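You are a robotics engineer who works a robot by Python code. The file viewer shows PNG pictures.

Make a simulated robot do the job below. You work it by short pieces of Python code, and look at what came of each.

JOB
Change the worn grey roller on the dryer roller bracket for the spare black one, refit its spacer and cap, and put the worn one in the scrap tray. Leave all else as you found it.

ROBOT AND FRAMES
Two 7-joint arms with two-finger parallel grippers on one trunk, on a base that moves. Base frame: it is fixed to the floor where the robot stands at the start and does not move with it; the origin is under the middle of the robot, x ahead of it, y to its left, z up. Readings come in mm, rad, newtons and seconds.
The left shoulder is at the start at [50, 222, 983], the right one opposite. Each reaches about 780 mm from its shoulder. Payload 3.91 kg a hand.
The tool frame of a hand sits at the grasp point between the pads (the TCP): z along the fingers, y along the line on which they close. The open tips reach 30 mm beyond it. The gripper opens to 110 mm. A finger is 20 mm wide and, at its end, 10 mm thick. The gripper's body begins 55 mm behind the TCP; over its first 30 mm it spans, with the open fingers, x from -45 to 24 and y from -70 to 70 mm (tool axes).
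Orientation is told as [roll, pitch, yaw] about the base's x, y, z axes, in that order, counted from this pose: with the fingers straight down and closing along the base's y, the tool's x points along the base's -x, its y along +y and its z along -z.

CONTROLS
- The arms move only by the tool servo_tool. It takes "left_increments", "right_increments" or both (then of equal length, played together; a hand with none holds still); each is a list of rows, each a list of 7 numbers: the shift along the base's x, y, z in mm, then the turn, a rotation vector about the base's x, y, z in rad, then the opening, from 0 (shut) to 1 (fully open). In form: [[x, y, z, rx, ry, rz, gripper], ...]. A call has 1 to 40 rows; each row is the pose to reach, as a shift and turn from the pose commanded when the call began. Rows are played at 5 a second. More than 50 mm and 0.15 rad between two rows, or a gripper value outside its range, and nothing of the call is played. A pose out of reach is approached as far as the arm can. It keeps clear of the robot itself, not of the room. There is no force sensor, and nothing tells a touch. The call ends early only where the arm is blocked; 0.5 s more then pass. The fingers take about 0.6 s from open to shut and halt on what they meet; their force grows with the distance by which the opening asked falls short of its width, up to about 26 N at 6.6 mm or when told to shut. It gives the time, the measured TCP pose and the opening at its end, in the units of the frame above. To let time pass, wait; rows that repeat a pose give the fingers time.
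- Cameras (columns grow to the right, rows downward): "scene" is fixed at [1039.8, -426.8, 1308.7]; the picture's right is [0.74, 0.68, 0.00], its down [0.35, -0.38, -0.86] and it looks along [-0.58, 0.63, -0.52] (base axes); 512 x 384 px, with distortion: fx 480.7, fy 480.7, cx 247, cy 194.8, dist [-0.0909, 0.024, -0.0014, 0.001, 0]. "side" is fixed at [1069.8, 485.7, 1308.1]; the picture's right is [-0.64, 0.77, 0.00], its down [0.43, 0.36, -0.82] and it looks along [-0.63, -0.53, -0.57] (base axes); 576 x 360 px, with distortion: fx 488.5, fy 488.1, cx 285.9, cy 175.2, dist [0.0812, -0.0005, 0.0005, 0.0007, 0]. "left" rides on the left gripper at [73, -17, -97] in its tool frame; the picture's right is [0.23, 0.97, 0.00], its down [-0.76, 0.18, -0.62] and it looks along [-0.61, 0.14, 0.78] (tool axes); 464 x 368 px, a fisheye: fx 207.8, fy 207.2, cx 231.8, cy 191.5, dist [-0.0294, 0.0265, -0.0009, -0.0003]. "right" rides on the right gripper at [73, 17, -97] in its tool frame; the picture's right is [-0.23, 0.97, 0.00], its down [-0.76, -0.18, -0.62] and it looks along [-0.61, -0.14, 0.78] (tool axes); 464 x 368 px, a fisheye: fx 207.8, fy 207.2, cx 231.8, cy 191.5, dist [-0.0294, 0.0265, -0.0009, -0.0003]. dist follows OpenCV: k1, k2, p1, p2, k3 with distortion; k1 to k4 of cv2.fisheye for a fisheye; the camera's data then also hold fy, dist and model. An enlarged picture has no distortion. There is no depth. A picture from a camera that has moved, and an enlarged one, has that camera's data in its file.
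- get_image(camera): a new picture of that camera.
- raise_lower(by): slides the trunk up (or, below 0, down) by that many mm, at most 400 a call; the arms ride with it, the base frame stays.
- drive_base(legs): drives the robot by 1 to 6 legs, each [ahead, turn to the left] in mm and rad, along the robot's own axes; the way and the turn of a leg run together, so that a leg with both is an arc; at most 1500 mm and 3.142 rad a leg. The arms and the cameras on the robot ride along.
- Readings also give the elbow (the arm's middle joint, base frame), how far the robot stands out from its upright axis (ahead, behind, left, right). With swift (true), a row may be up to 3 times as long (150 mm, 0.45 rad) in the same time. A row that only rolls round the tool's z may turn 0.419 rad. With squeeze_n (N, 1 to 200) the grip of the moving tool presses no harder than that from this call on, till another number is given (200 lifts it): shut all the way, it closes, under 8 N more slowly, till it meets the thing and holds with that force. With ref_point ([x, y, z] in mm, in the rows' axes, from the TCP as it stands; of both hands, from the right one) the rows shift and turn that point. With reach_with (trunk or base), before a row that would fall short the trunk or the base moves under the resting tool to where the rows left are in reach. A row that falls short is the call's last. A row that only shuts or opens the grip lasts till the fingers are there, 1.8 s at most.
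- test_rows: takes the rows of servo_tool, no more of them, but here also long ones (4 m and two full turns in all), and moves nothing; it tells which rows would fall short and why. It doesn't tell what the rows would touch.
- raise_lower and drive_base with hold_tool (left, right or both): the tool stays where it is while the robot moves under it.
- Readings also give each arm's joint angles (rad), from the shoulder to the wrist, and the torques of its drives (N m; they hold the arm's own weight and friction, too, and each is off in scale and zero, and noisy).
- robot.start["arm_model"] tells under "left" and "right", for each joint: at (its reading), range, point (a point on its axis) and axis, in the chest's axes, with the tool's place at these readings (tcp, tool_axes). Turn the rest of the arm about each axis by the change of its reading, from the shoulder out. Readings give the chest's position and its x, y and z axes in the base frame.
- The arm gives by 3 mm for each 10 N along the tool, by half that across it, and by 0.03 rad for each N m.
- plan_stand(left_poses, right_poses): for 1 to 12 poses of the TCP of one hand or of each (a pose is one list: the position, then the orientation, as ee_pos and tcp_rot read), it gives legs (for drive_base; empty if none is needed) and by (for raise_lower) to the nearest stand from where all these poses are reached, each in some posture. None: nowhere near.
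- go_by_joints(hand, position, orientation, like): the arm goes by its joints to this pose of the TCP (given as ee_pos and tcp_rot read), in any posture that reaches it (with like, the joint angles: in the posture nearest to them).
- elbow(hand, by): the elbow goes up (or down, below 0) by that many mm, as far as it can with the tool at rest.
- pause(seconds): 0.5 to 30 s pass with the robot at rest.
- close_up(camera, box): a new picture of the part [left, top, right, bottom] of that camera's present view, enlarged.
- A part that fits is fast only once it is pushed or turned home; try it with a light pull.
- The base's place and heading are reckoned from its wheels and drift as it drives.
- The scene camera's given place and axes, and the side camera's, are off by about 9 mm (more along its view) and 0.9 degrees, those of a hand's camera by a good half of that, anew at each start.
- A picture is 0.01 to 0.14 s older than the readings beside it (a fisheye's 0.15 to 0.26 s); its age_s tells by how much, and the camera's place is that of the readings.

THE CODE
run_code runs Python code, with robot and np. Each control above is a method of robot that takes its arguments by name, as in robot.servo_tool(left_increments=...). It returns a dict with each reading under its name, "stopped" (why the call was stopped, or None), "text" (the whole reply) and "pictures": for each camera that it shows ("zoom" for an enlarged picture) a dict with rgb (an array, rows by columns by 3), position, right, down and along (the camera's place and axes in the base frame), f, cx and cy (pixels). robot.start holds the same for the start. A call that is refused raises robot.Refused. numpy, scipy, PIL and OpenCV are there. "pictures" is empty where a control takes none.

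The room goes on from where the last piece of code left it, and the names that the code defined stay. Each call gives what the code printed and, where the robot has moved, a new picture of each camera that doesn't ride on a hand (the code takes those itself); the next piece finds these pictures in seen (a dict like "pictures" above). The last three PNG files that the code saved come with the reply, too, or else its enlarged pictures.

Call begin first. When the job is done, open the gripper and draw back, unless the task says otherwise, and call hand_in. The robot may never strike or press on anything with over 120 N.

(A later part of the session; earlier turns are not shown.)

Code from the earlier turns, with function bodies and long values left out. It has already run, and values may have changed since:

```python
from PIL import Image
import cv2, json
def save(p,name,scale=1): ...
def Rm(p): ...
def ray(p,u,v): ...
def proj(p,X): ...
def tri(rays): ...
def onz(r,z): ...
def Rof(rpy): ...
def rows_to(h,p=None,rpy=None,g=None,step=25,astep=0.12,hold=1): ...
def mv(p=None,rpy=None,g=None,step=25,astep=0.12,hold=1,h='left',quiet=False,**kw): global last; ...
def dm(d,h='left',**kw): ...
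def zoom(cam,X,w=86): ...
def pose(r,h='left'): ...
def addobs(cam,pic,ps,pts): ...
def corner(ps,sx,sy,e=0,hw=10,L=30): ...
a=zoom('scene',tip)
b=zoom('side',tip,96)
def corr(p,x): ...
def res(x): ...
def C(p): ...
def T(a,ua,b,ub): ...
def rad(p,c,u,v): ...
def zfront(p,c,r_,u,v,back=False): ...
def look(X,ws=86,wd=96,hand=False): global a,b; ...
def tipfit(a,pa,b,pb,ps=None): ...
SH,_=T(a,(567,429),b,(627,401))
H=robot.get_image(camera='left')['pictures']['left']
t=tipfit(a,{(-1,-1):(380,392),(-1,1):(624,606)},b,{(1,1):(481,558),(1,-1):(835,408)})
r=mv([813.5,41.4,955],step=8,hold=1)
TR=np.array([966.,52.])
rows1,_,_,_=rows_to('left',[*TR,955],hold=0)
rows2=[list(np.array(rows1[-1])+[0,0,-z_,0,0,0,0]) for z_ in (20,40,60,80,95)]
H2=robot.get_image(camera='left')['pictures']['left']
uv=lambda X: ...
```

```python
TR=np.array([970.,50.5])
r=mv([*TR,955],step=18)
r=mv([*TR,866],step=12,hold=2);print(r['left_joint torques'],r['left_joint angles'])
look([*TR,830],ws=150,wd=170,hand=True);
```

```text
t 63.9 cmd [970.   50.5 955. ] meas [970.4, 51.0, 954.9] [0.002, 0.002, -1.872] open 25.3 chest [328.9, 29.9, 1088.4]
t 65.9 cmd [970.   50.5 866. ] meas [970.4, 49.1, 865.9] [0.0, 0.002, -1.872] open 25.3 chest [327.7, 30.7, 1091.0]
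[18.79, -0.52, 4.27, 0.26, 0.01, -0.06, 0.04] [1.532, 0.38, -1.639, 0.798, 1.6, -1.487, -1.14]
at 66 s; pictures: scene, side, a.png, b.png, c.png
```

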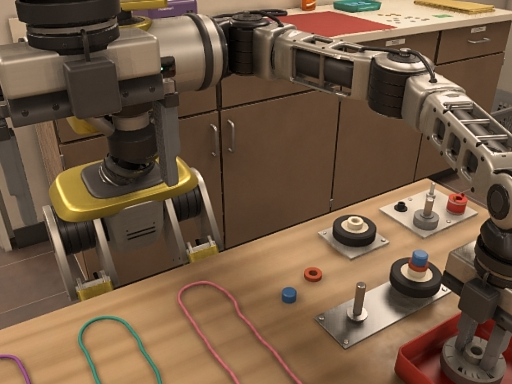

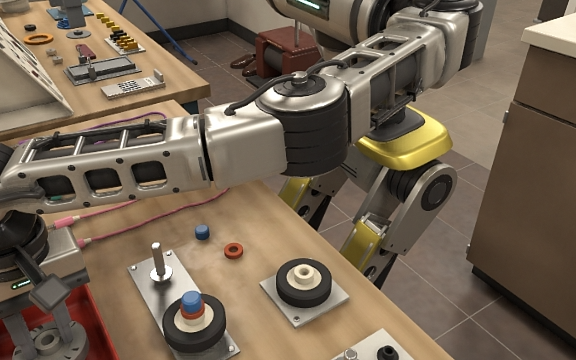

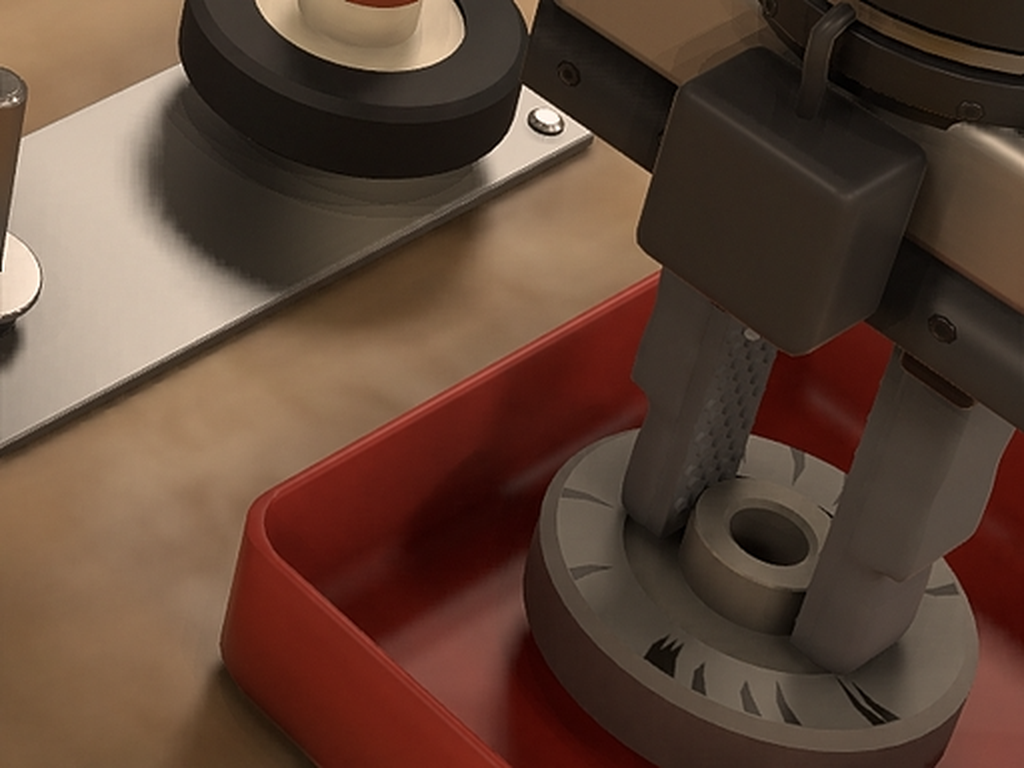

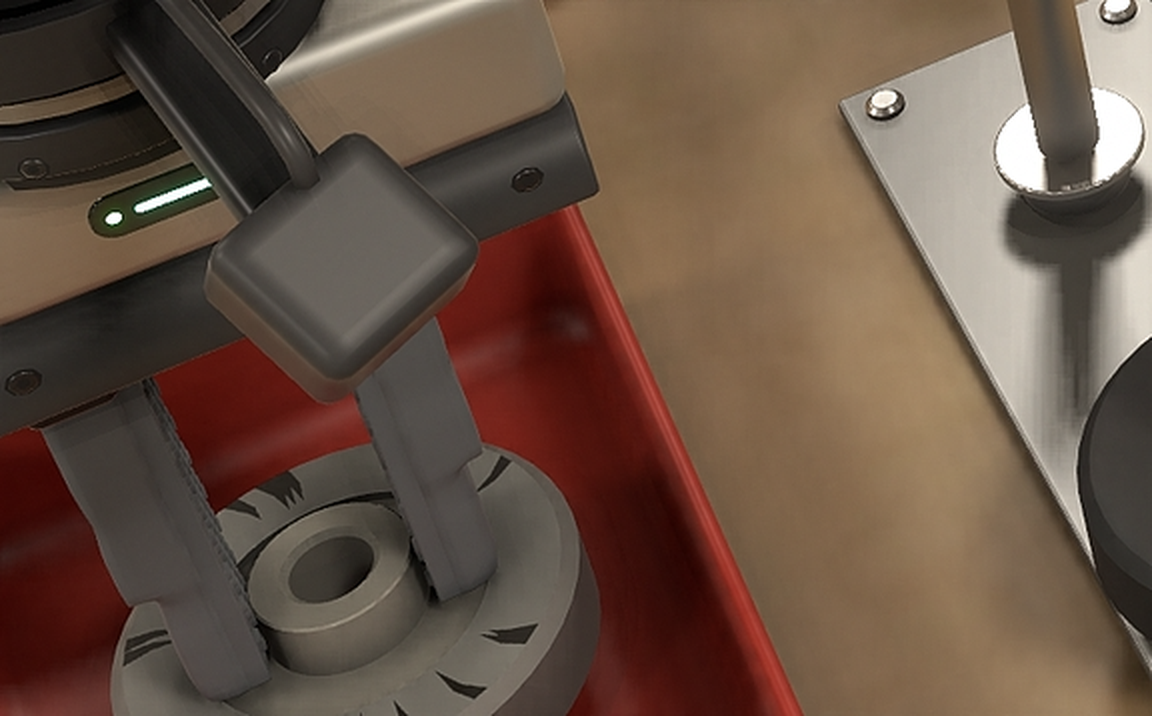

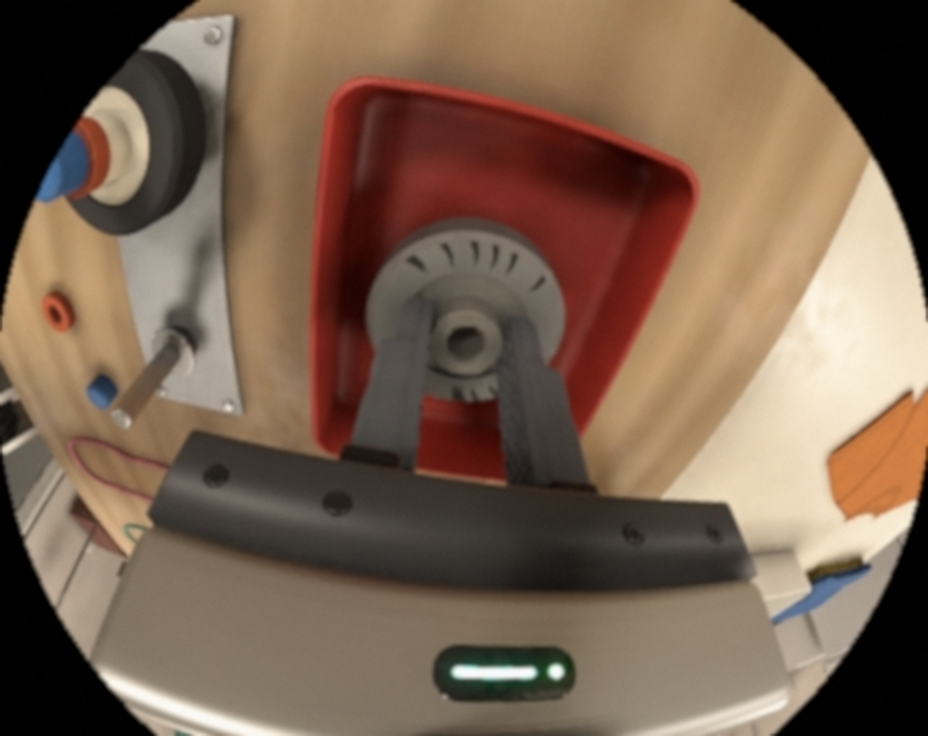

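```python
for z_ in (861,859.5,858,857):
    r=mv([*TR,z_],step=2,hold=1);print(r['left_joint torques'])
    if r['left_joint torques'][0]<16.5: break
look([*TR,830],ws=150,wd=170);
```

```text
t 66.9 cmd [970.   50.5 861. ] meas [968.8, 49.8, 860.2] [0.0, 0.002, -1.872] open 25.3 chest [327.8, 30.7, 1091.0]
[17.68, -0.63, 4.4, -0.32, -0.04, 0.09, -0.04]
t 67.4 cmd [970.   50.5 859.5] meas [969.6, 49.1, 858.2] [0.0, 0.002, -1.872] open 25.3 chest [327.8, 30.7, 1091.0]
[18.12, -0.66, 4.29, -0.02, -0.03, 0.07, -0.01]
t 67.9 cmd [970.   50.5 858. ] meas [970.8, 49.4, 858.7] [0.0, 0.0, -1.872] open 25.3 chest [327.6, 30.7, 1091.0]
[17.49, -0.59, 4.22, -0.17, -0.09, 0.05, 0.0]
t 68.4 cmd [970.   50.5 857. ] meas [970.8, 49.3, 858.7] [0.002, 0.002, -1.872] open 25.3 chest [327.5, 30.7, 1091.1]
[16.47, -0.77, 3.83, -0.01, 0.0, 0.0, 0.01]
at 68 s; pictures: scene, side, a.png, b.png
```

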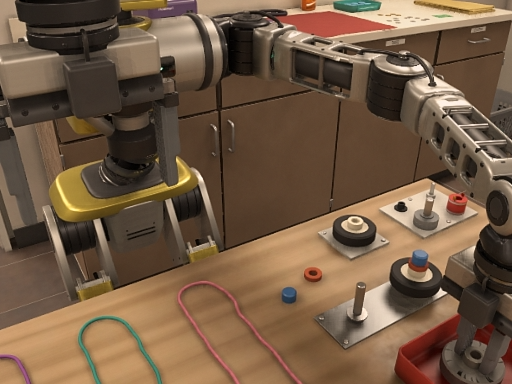

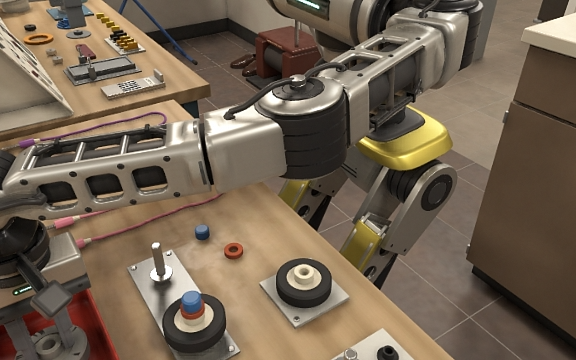

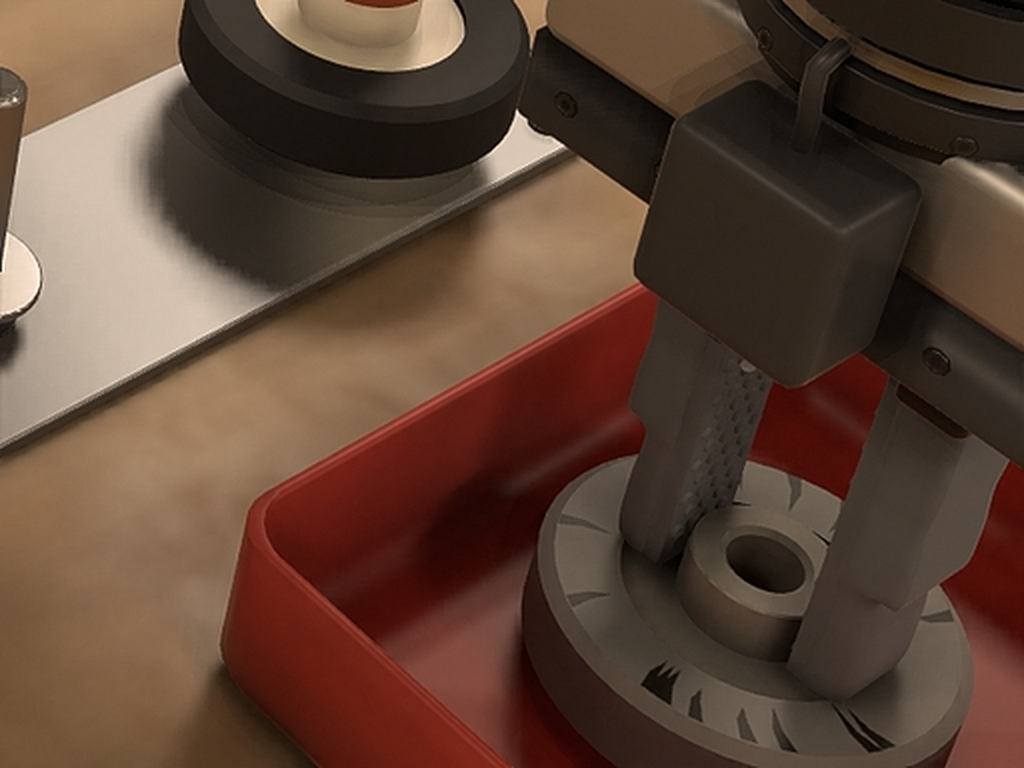

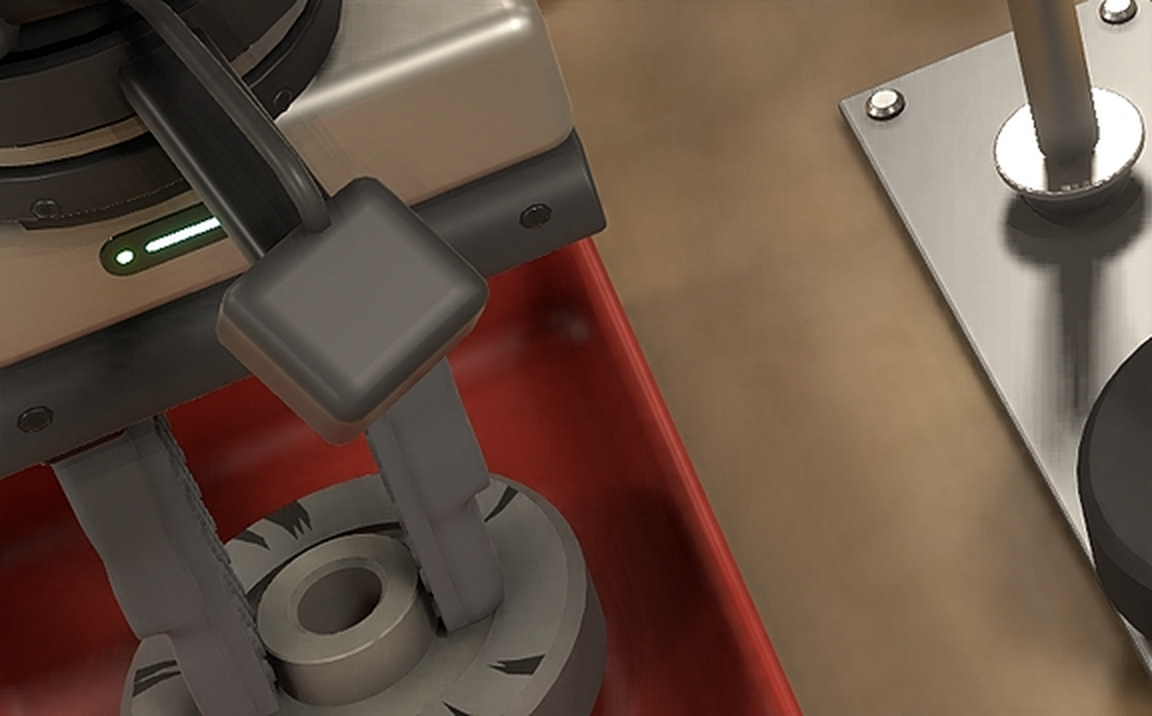

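```python
mv([*TR,857.8],hold=0)
mv(g=0.36,hold=2)
mv([*TR,945],step=15)
save(robot.get_image(camera='left')['pictures']['left'],'c.png',2)
mv([780,120,945])
mv([706.9,207,930])
r=mv([706.9,207,861],step=12,hold=2)
look([706.9,207,838]);
```

```text
t 68.9 cmd [970.   50.5 857.8] meas [970.7, 49.3, 858.7] [0.002, 0.002, -1.872] open 25.3 chest [327.6, 30.7, 1091.0]
t 69.9 cmd [970.   50.5 857.8] meas [970.4, 49.4, 858.5] [0.0, 0.0, -1.872] open 39.4 chest [327.5, 30.7, 1091.0]
t 71.6 cmd [970.   50.5 945. ] meas [971.0, 48.8, 943.4] [0.0, 0.0, -1.872] open 39.3 chest [327.9, 30.7, 1091.0]
t 73.9 cmd [780. 120. 945.] meas [781.1, 118.5, 945.4] [0.002, 0.002, -1.872] open 39.3 chest [327.8, 30.6, 1091.0]
t 75.4 cmd [706.9 207.  930. ] meas [705.0, 206.8, 929.9] [0.002, 0.0, -1.874] open 39.3 chest [327.8, 30.6, 1091.0]
t 77.0 cmd [706.9 207.  861. ] meas [705.5, 206.5, 861.2] [0.0, 0.002, -1.872] open 39.3 chest [327.7, 30.7, 1095.1]
at 77 s; pictures: scene, side, c.png, a.png, b.png
```

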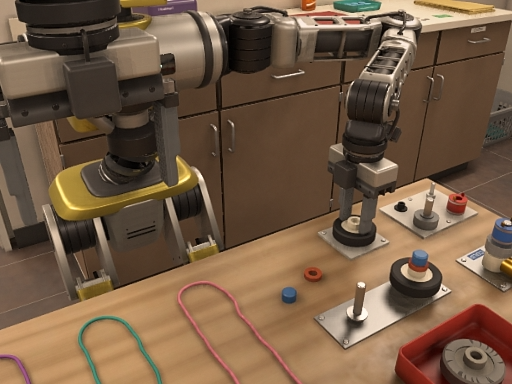

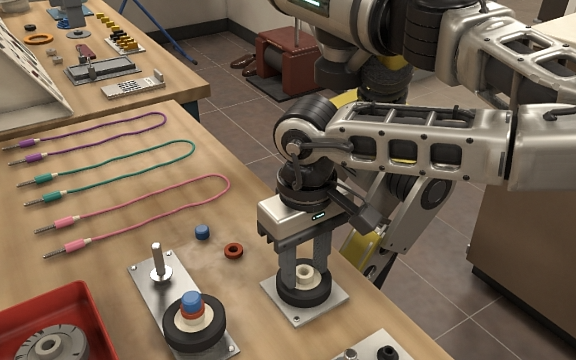

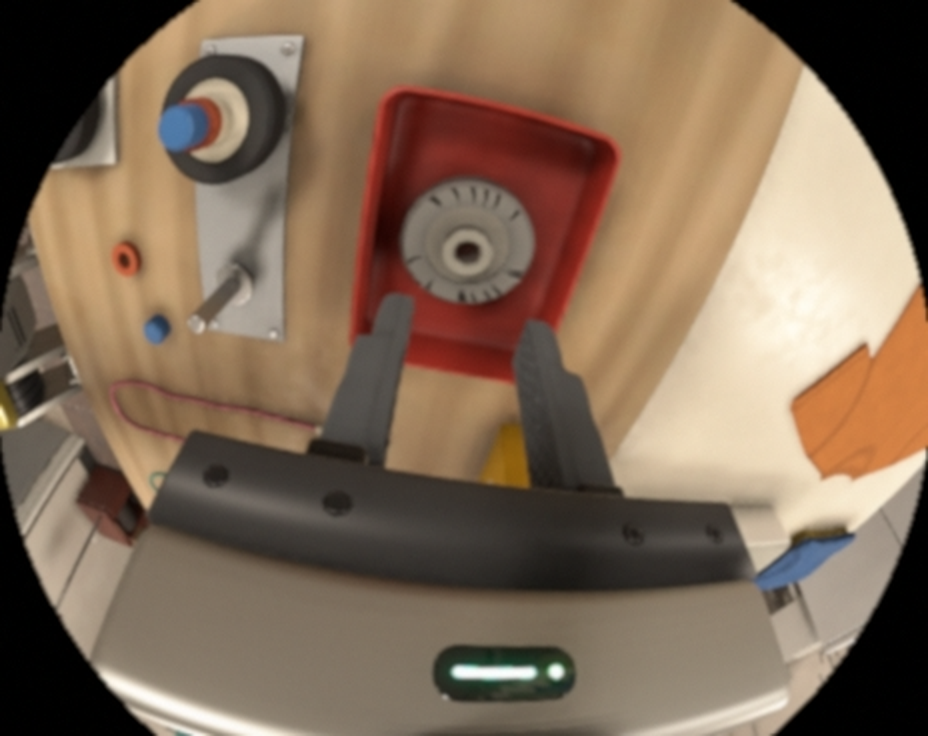

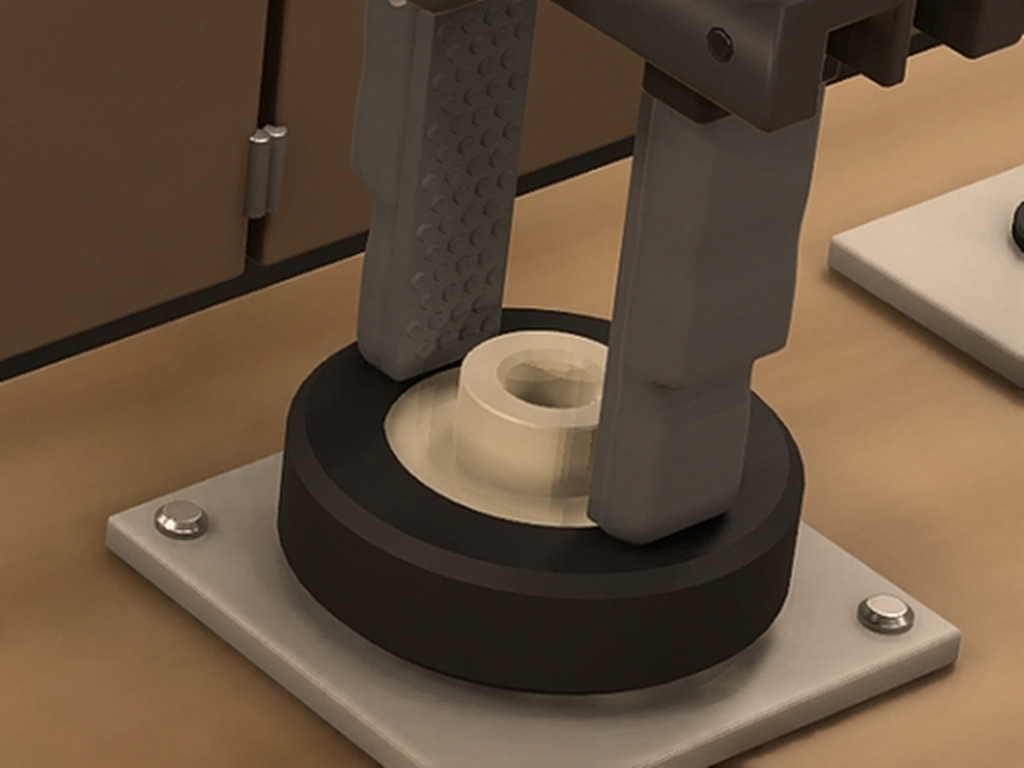

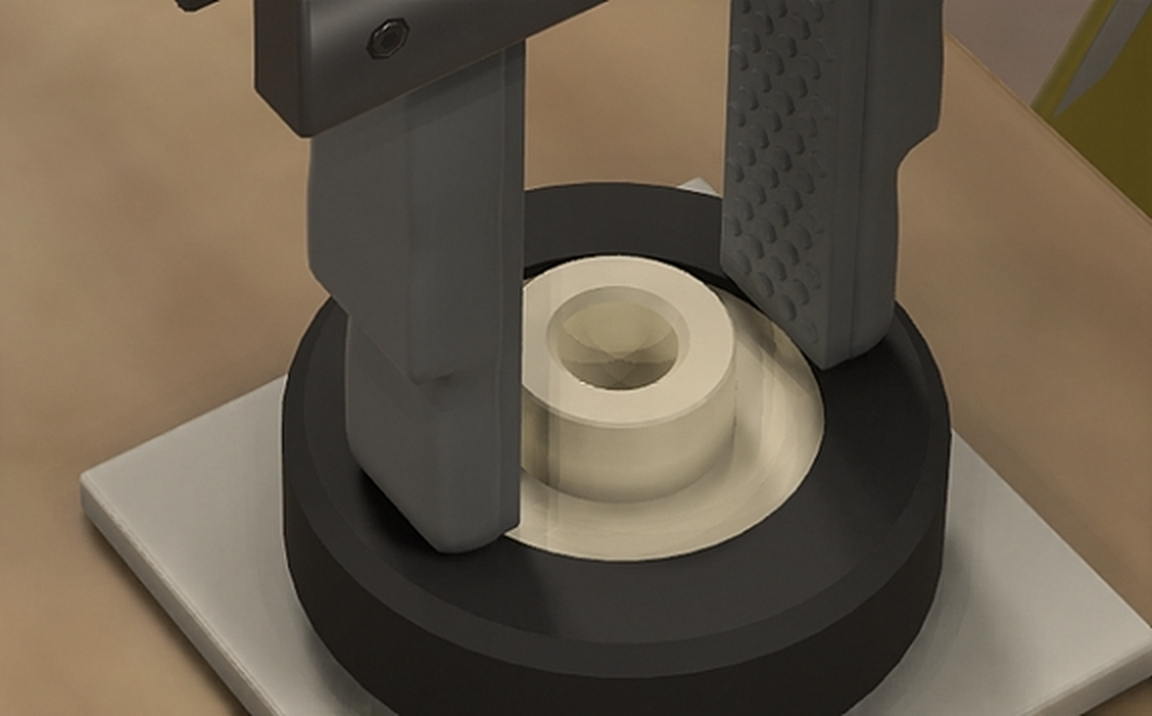

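```python
t=tipfit(a,{(-1,-1):(398,381),(-1,1):(588,516)},b,{(1,1):(519,526),(1,-1):(825,370),(-1,-1):(722,265)})
hub,e=T(a,(552,378),b,(618,337));print(hub,e)
d=hub[:2]-t[:2];print(d)
assert np.linalg.norm(d)<2
dm([d[0],d[1],0])
r=mv(g=0.0,hold=3);print(r['left_joint torques'])
r=dm([0,0,14],step=2,hold=0);print(r['left_joint torques'])
r=dm([0,0,26],step=3,hold=1);print(r['left_joint torques'])
look([706.9,207,845],ws=100,wd=130);
```

```text
true TCP [705.89 207.13 860.4 ] minus meas [ 0.39  0.63 -0.8   0.11] minus cmd [-1.01  0.13 -0.6 ] res 1.3788707330807028
[706.73 206.91 839.62] [0.17988448754075595, 0.17988448754074984]
[ 0.85 -0.22]
t 77.5 cmd [707.75 206.78 861.  ] meas [709.1, 206.6, 859.4] [0.0, 0.002, -1.872] open 39.3 chest [327.7, 30.7, 1095.1]
t 78.7 cmd [707.75 206.78 861.  ] meas [709.0, 206.5, 859.5] [0.002, 0.0, -1.872] open 25.5 chest [327.7, 30.7, 1095.1]
[6.91, 0.36, 4.76, 0.82, -0.01, -0.04, 0.02]
t 80.4 cmd [707.75 206.78 875.  ] meas [708.5, 206.9, 874.3] [0.002, 0.0, -1.872] open 25.5 chest [327.7, 30.7, 1095.1]
[7.61, 0.2, 5.13, 0.77, 0.06, -0.08, 0.01]
t 82.5 cmd [707.75 206.78 901.  ] meas [707.9, 207.3, 900.7] [0.002, 0.0, -1.872] open 25.5 chest [327.7, 30.7, 1095.1]
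[7.29, -0.32, 5.1, 0.16, 0.06, -0.08, 0.01]
at 83 s; pictures: scene, side, a.png, b.png
```

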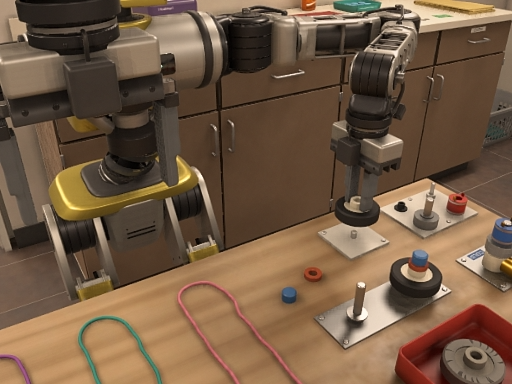

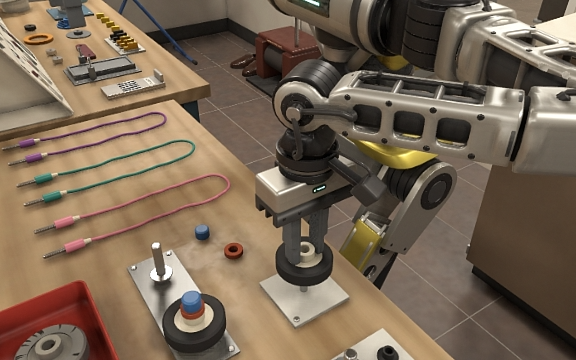

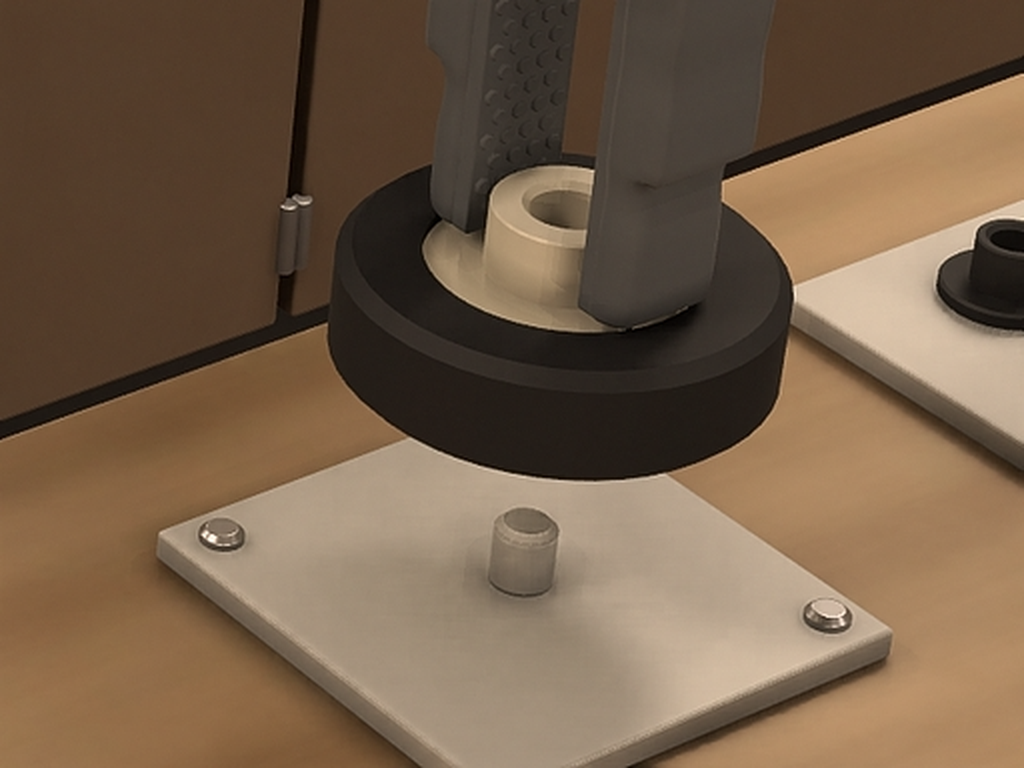

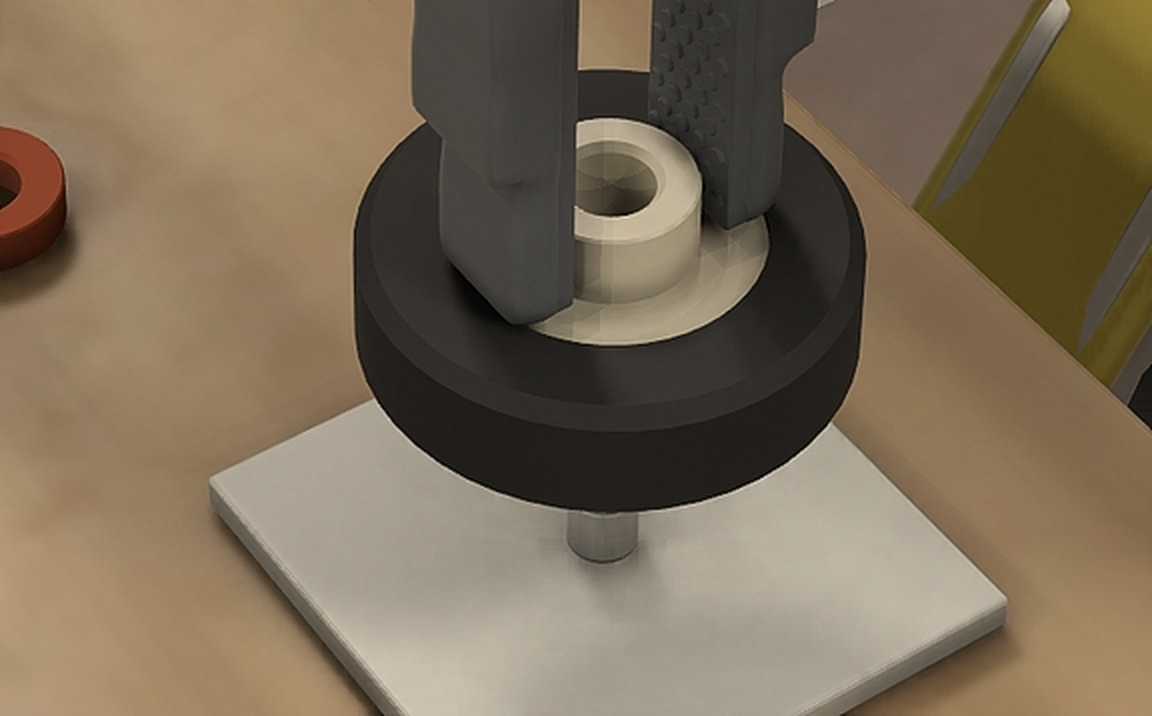

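```python
mv([707.75,206.8,950],step=12)
mv([770,90,950],step=20,hold=0)
mv([813.5,41.4,950],step=15)
r=mv([813.5,41.4,926],step=6,hold=3)
look([813.5,41.4,886],ws=90,wd=104);
```

```text
t 83.9 cmd [707.75 206.8  950.  ] meas [708.7, 206.0, 949.0] [0.002, 0.0, -1.872] open 25.5 chest [327.7, 30.7, 1095.1]
t 85.8 cmd [770.  90. 950.] meas [770.6, 88.9, 949.5] [0.0, 0.002, -1.872] open 25.5 chest [328.2, 30.1, 1092.0]
t 87.1 cmd [813.5  41.4 950. ] meas [813.9, 40.2, 949.8] [0.0, 0.002, -1.872] open 25.5 chest [328.7, 30.9, 1092.6]
t 88.6 cmd [813.5  41.4 926. ] meas [813.8, 42.1, 923.9] [0.0, 0.002, -1.872] open 25.5 chest [328.7, 31.0, 1092.6]
at 89 s; pictures: scene, side, a.png, b.png
```

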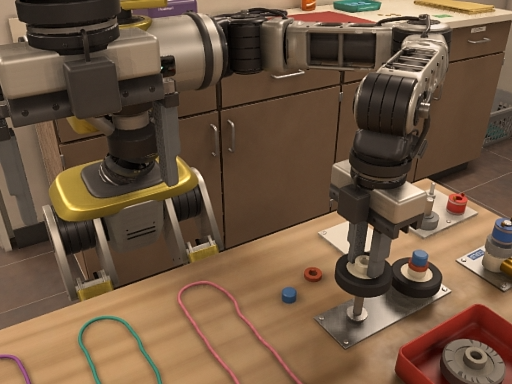

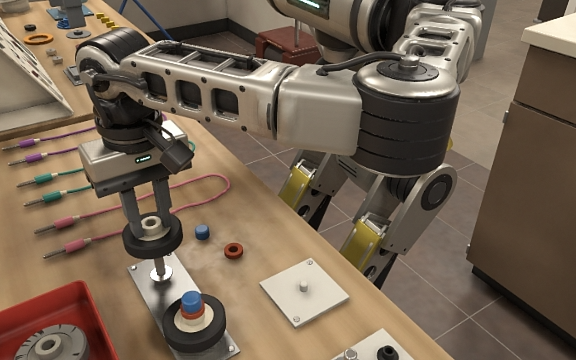

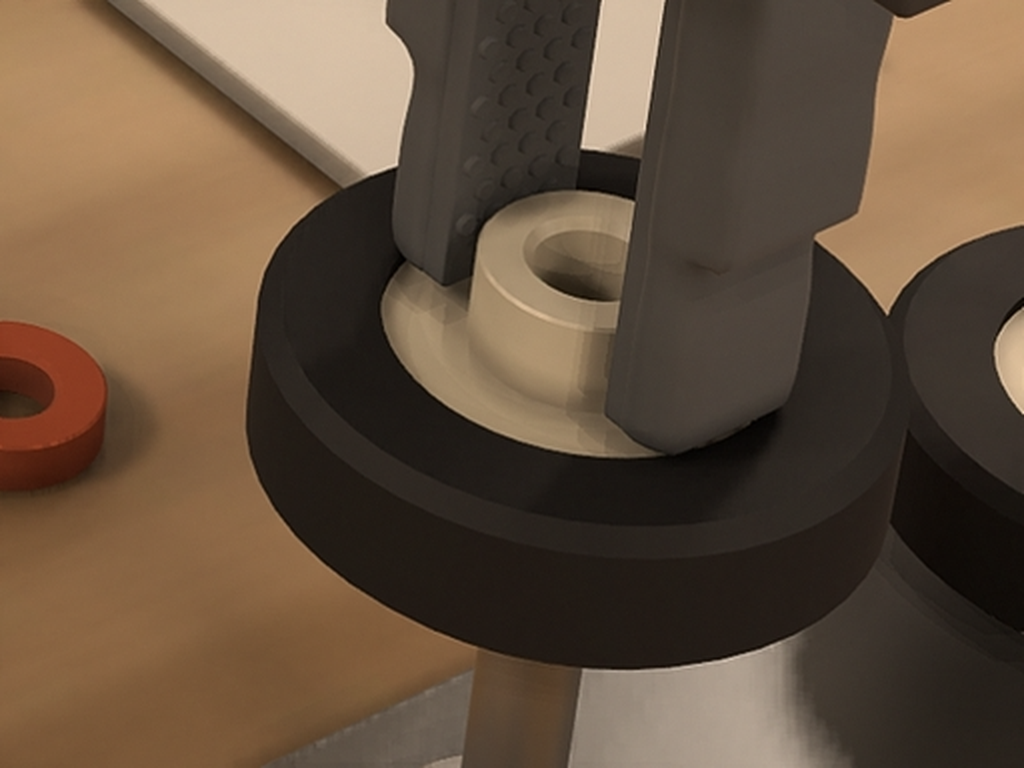

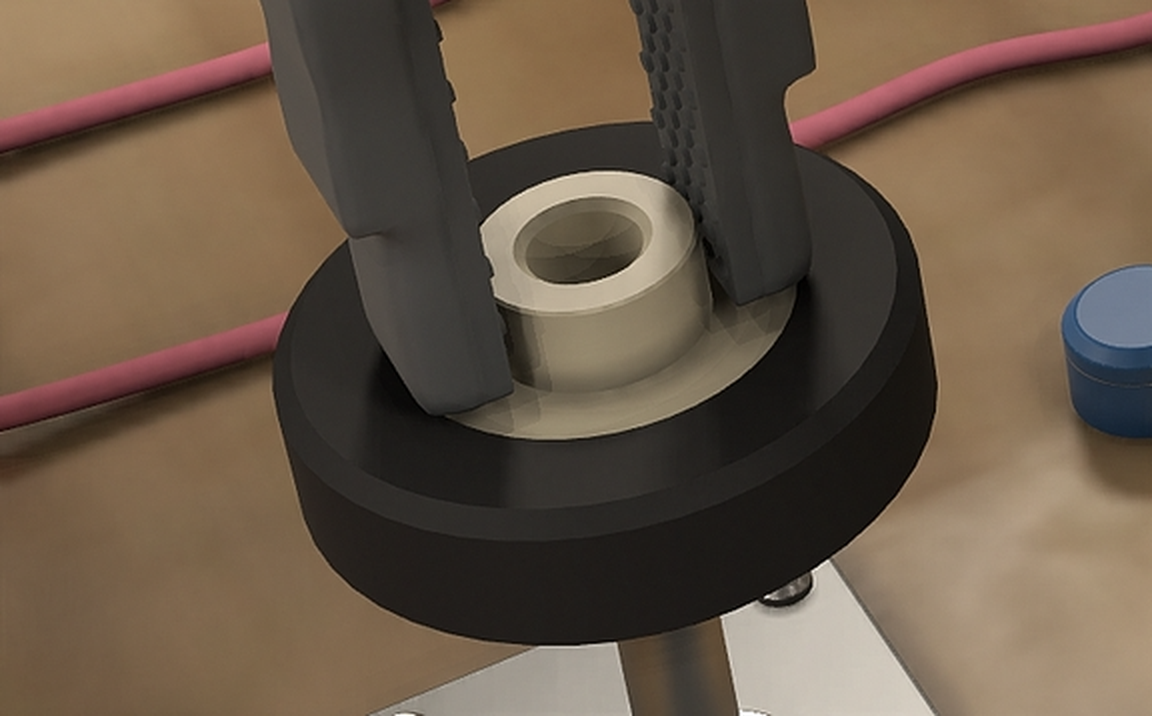

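```python
def overlay(p,circles,name,R=np.eye(3)):
    im=np.array(Image.fromarray(p['rgb']).resize((p['rgb'].shape[1]*2,p['rgb'].shape[0]*2),Image.LANCZOS))
    im=np.ascontiguousarray((255*(im/255.)**0.7).astype(np.uint8))
    th=np.linspace(0,2*np.pi,72,endpoint=False)
    for c,r_ in circles:
        X=np.array(c)+(R@np.array([r_*np.cos(th),r_*np.sin(th),0*th])).T
        for q in proj(C(p),X)*2: cv2.circle(im,(int(round(q[0])),int(round(q[1]))),1,(0,255,0),-1)
    Image.fromarray(im).save(name)
hub,e=T(a,(587,260),b,(582,240));print(hub,e)
SH=np.array([813.5,41.42,865.7])
print('tyre',rad(a,SH,249,380),rad(a,SH,900,460),rad(b,SH,287,450),rad(b,SH,928,330))
print('shaft',rad(a,SH,470,700),rad(a,SH,577,700),rad(b,SH,626,680),rad(b,SH,731,680))
cs=[(hub,7.9),(hub,13),(hub+[0,0,-13],37.1),(hub+[0,0,-28.6],37.1),([*SH[:2],820],6.25)]
overlay(a,cs,'a.png');overlay(b,cs,'b.png')
```

```text
[813.99  40.85 904.44] [0.10135346106383383, 0.10135346106393454]
tyre 36.53492565722519 -37.86055952744576 37.73496899183169 -36.31371360604999
shaft 6.158866486125277 -6.320830916318386 6.112396596371326 -6.111763360109592
at 89 s; pictures: a.png, b.png
```

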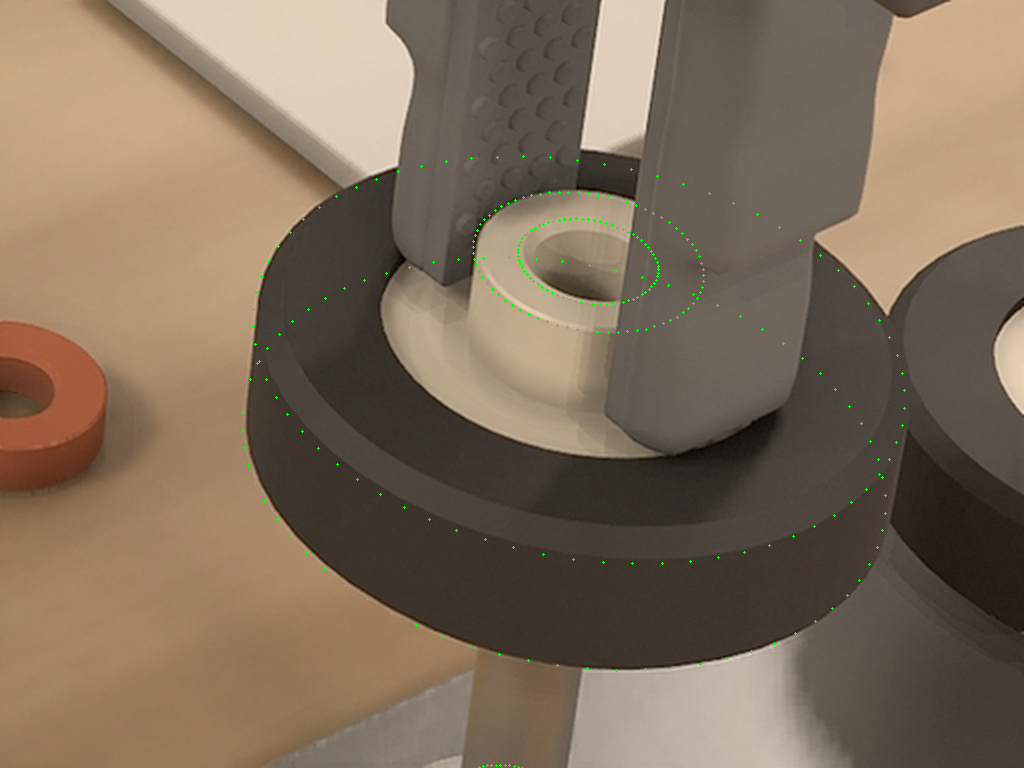

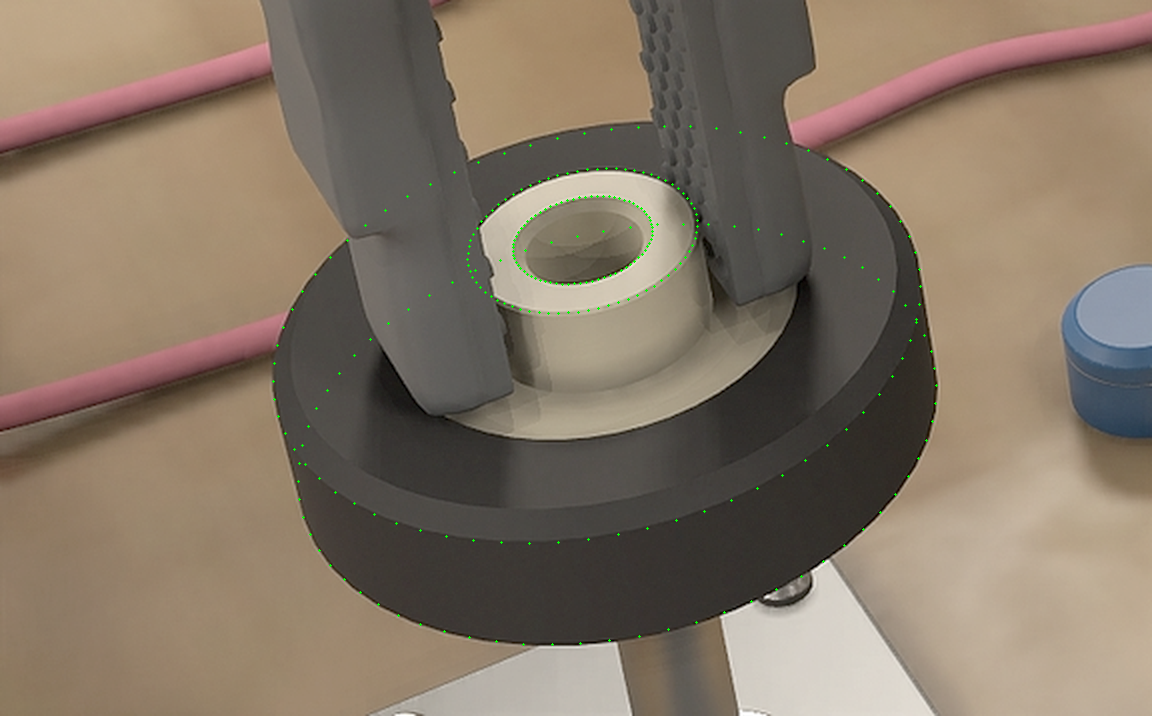

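```python
IX=np.array([812.9,41.6])
r=mv([*IX,926]);print(r['left_joint torques'])
for z_ in (922,919,916,910):
    r=mv([*IX,z_],step=1.5,hold=1);print(r['left_joint torques'])
    if r['left_joint torques'][0]<10: break
look([813.5,41.4,870],ws=90,wd=104);
```

```text
t 89.1 cmd [812.9  41.6 926. ] meas [813.9, 42.2, 923.9] [0.0, 0.002, -1.872] open 25.5 chest [328.7, 31.0, 1092.6]
[14.34, -0.58, 6.31, -0.12, 0.02, -0.03, 0.01]
t 90.0 cmd [812.9  41.6 922. ] meas [813.2, 41.9, 921.3] [0.0, 0.002, -1.872] open 25.5 chest [328.7, 31.0, 1092.6]
[14.02, -1.1, 6.15, -0.46, -0.03, 0.04, -0.03]
t 90.9 cmd [812.9  41.6 919. ] meas [813.8, 41.9, 918.4] [0.0, 0.002, -1.872] open 25.5 chest [328.6, 31.0, 1092.6]
[13.68, -0.4, 6.13, 0.02, -0.08, 0.08, 0.01]
t 91.7 cmd [812.9  41.6 916. ] meas [814.4, 42.0, 915.0] [0.0, 0.002, -1.872] open 25.5 chest [328.7, 31.0, 1092.6]
[13.9, -0.25, 6.28, -0.01, -0.01, 0.04, 0.01]
t 92.8 cmd [812.9  41.6 910. ] meas [813.0, 42.0, 908.8] [0.0, 0.002, -1.872] open 25.5 chest [328.4, 29.4, 1094.8]
[14.04, -0.23, 6.28, -0.15, -0.04, 0.05, -0.02]
at 93 s; pictures: scene, side, a.png, b.png
```

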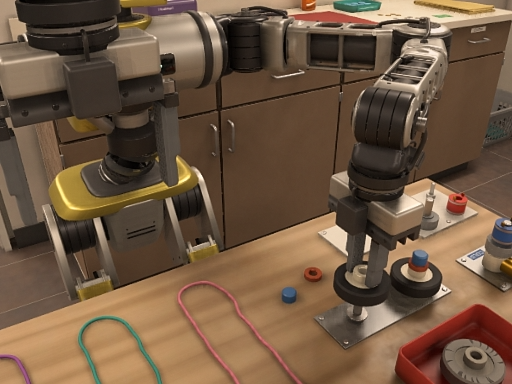

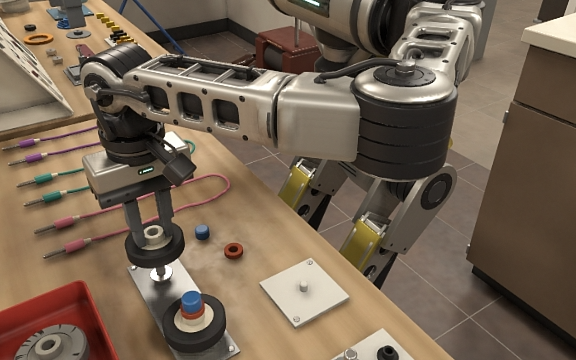

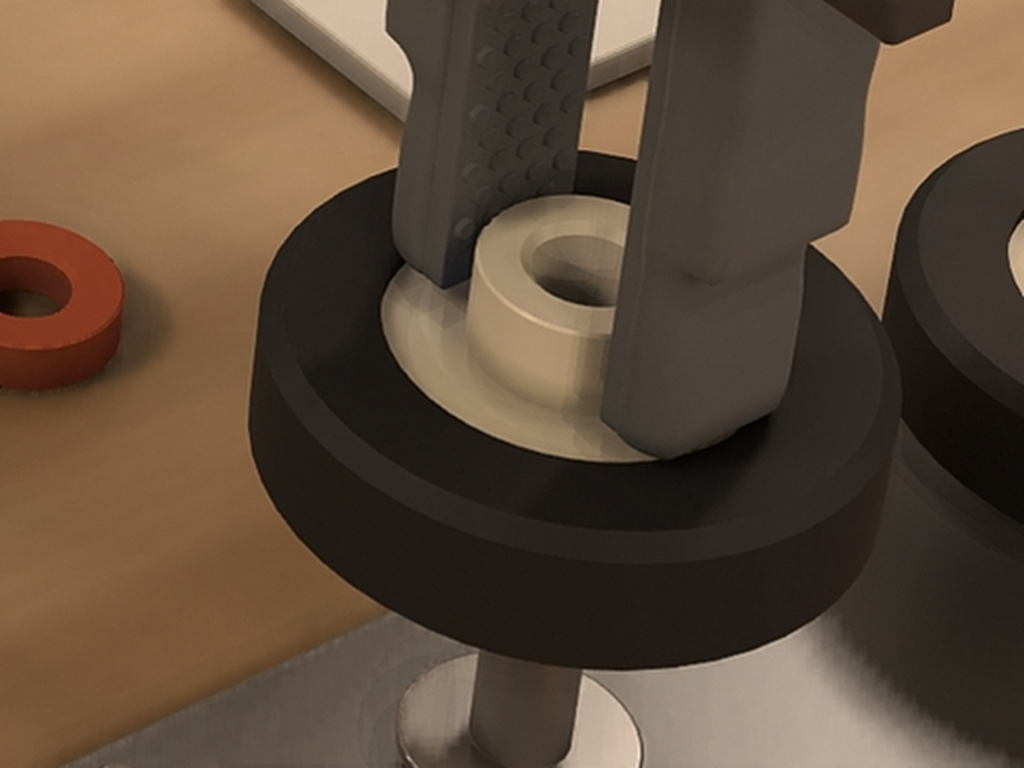

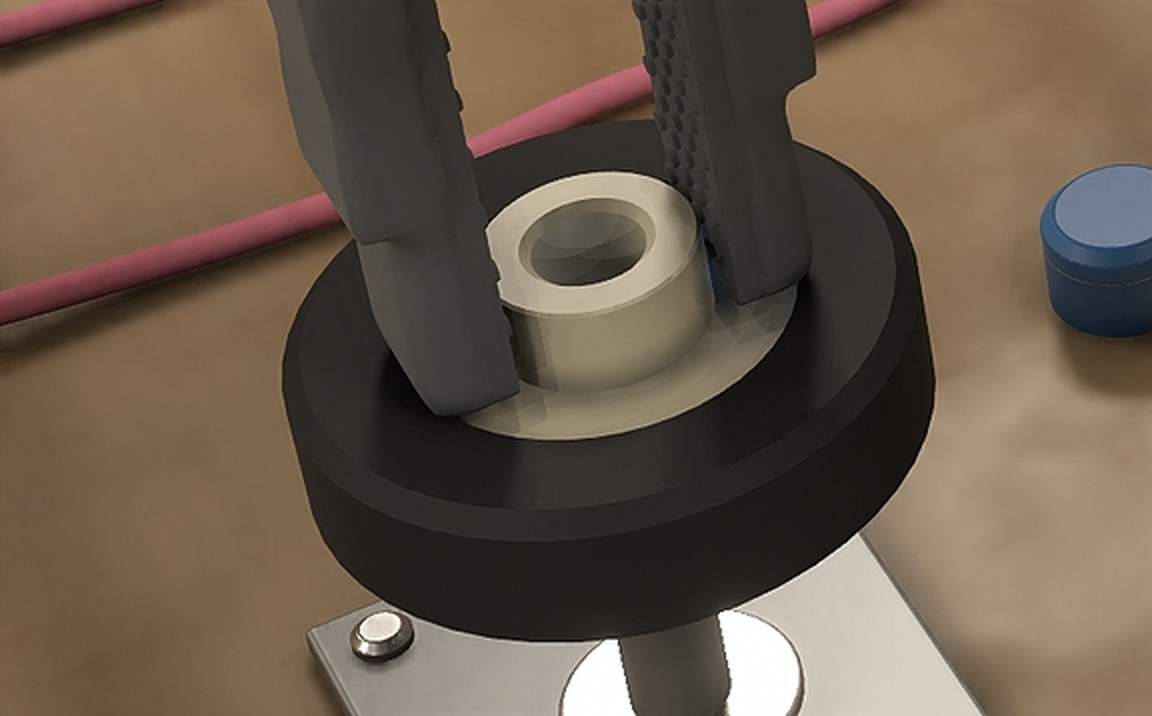

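```python
for z_ in (900,890,880,873,870,868.5):
    r=mv([*IX,z_],step=2.5,hold=1);print(r['left_joint torques'])
    if r['left_joint torques'][0]<10: break
look([813.5,41.4,848],ws=90,wd=104);
```

```text
t 93.9 cmd [812.9  41.6 900. ] meas [814.0, 41.1, 898.9] [0.0, 0.0, -1.872] open 25.5 chest [328.4, 29.4, 1094.8]
[14.13, -0.84, 6.18, -0.07, -0.05, 0.02, -0.01]
t 95.2 cmd [812.9  41.6 890. ] meas [813.4, 41.3, 889.3] [0.0, 0.002, -1.872] open 25.5 chest [328.4, 29.4, 1094.8]
[13.97, -0.4, 6.21, 0.12, -0.02, 0.06, -0.01]
t 96.3 cmd [812.9  41.6 880. ] meas [813.5, 41.5, 880.3] [0.0, 0.002, -1.872] open 25.5 chest [328.4, 29.4, 1094.8]
[14.13, -0.65, 6.15, 0.27, -0.04, 0.01, 0.04]
t 97.5 cmd [812.9  41.6 873. ] meas [813.2, 40.7, 872.4] [0.002, 0.002, -1.872] open 25.5 chest [328.4, 29.4, 1094.8]
[13.95, -1.0, 6.13, 0.72, 0.08, 0.06, 0.05]
t 98.2 cmd [812.9  41.6 870. ] meas [813.2, 41.2, 871.0] [0.0, 0.002, -1.872] open 25.5 chest [328.3, 29.4, 1094.8]
[13.76, -0.71, 6.06, 0.15, -0.05, 0.07, -0.02]
t 98.7 cmd [812.9  41.6 868.5] meas [813.2, 41.2, 870.7] [0.002, 0.002, -1.872] open 25.5 chest [328.0, 29.5, 1094.9]
[12.83, -0.73, 5.47, 0.37, -0.06, 0.11, 0.03]
at 99 s; pictures: scene, side, a.png, b.png
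```

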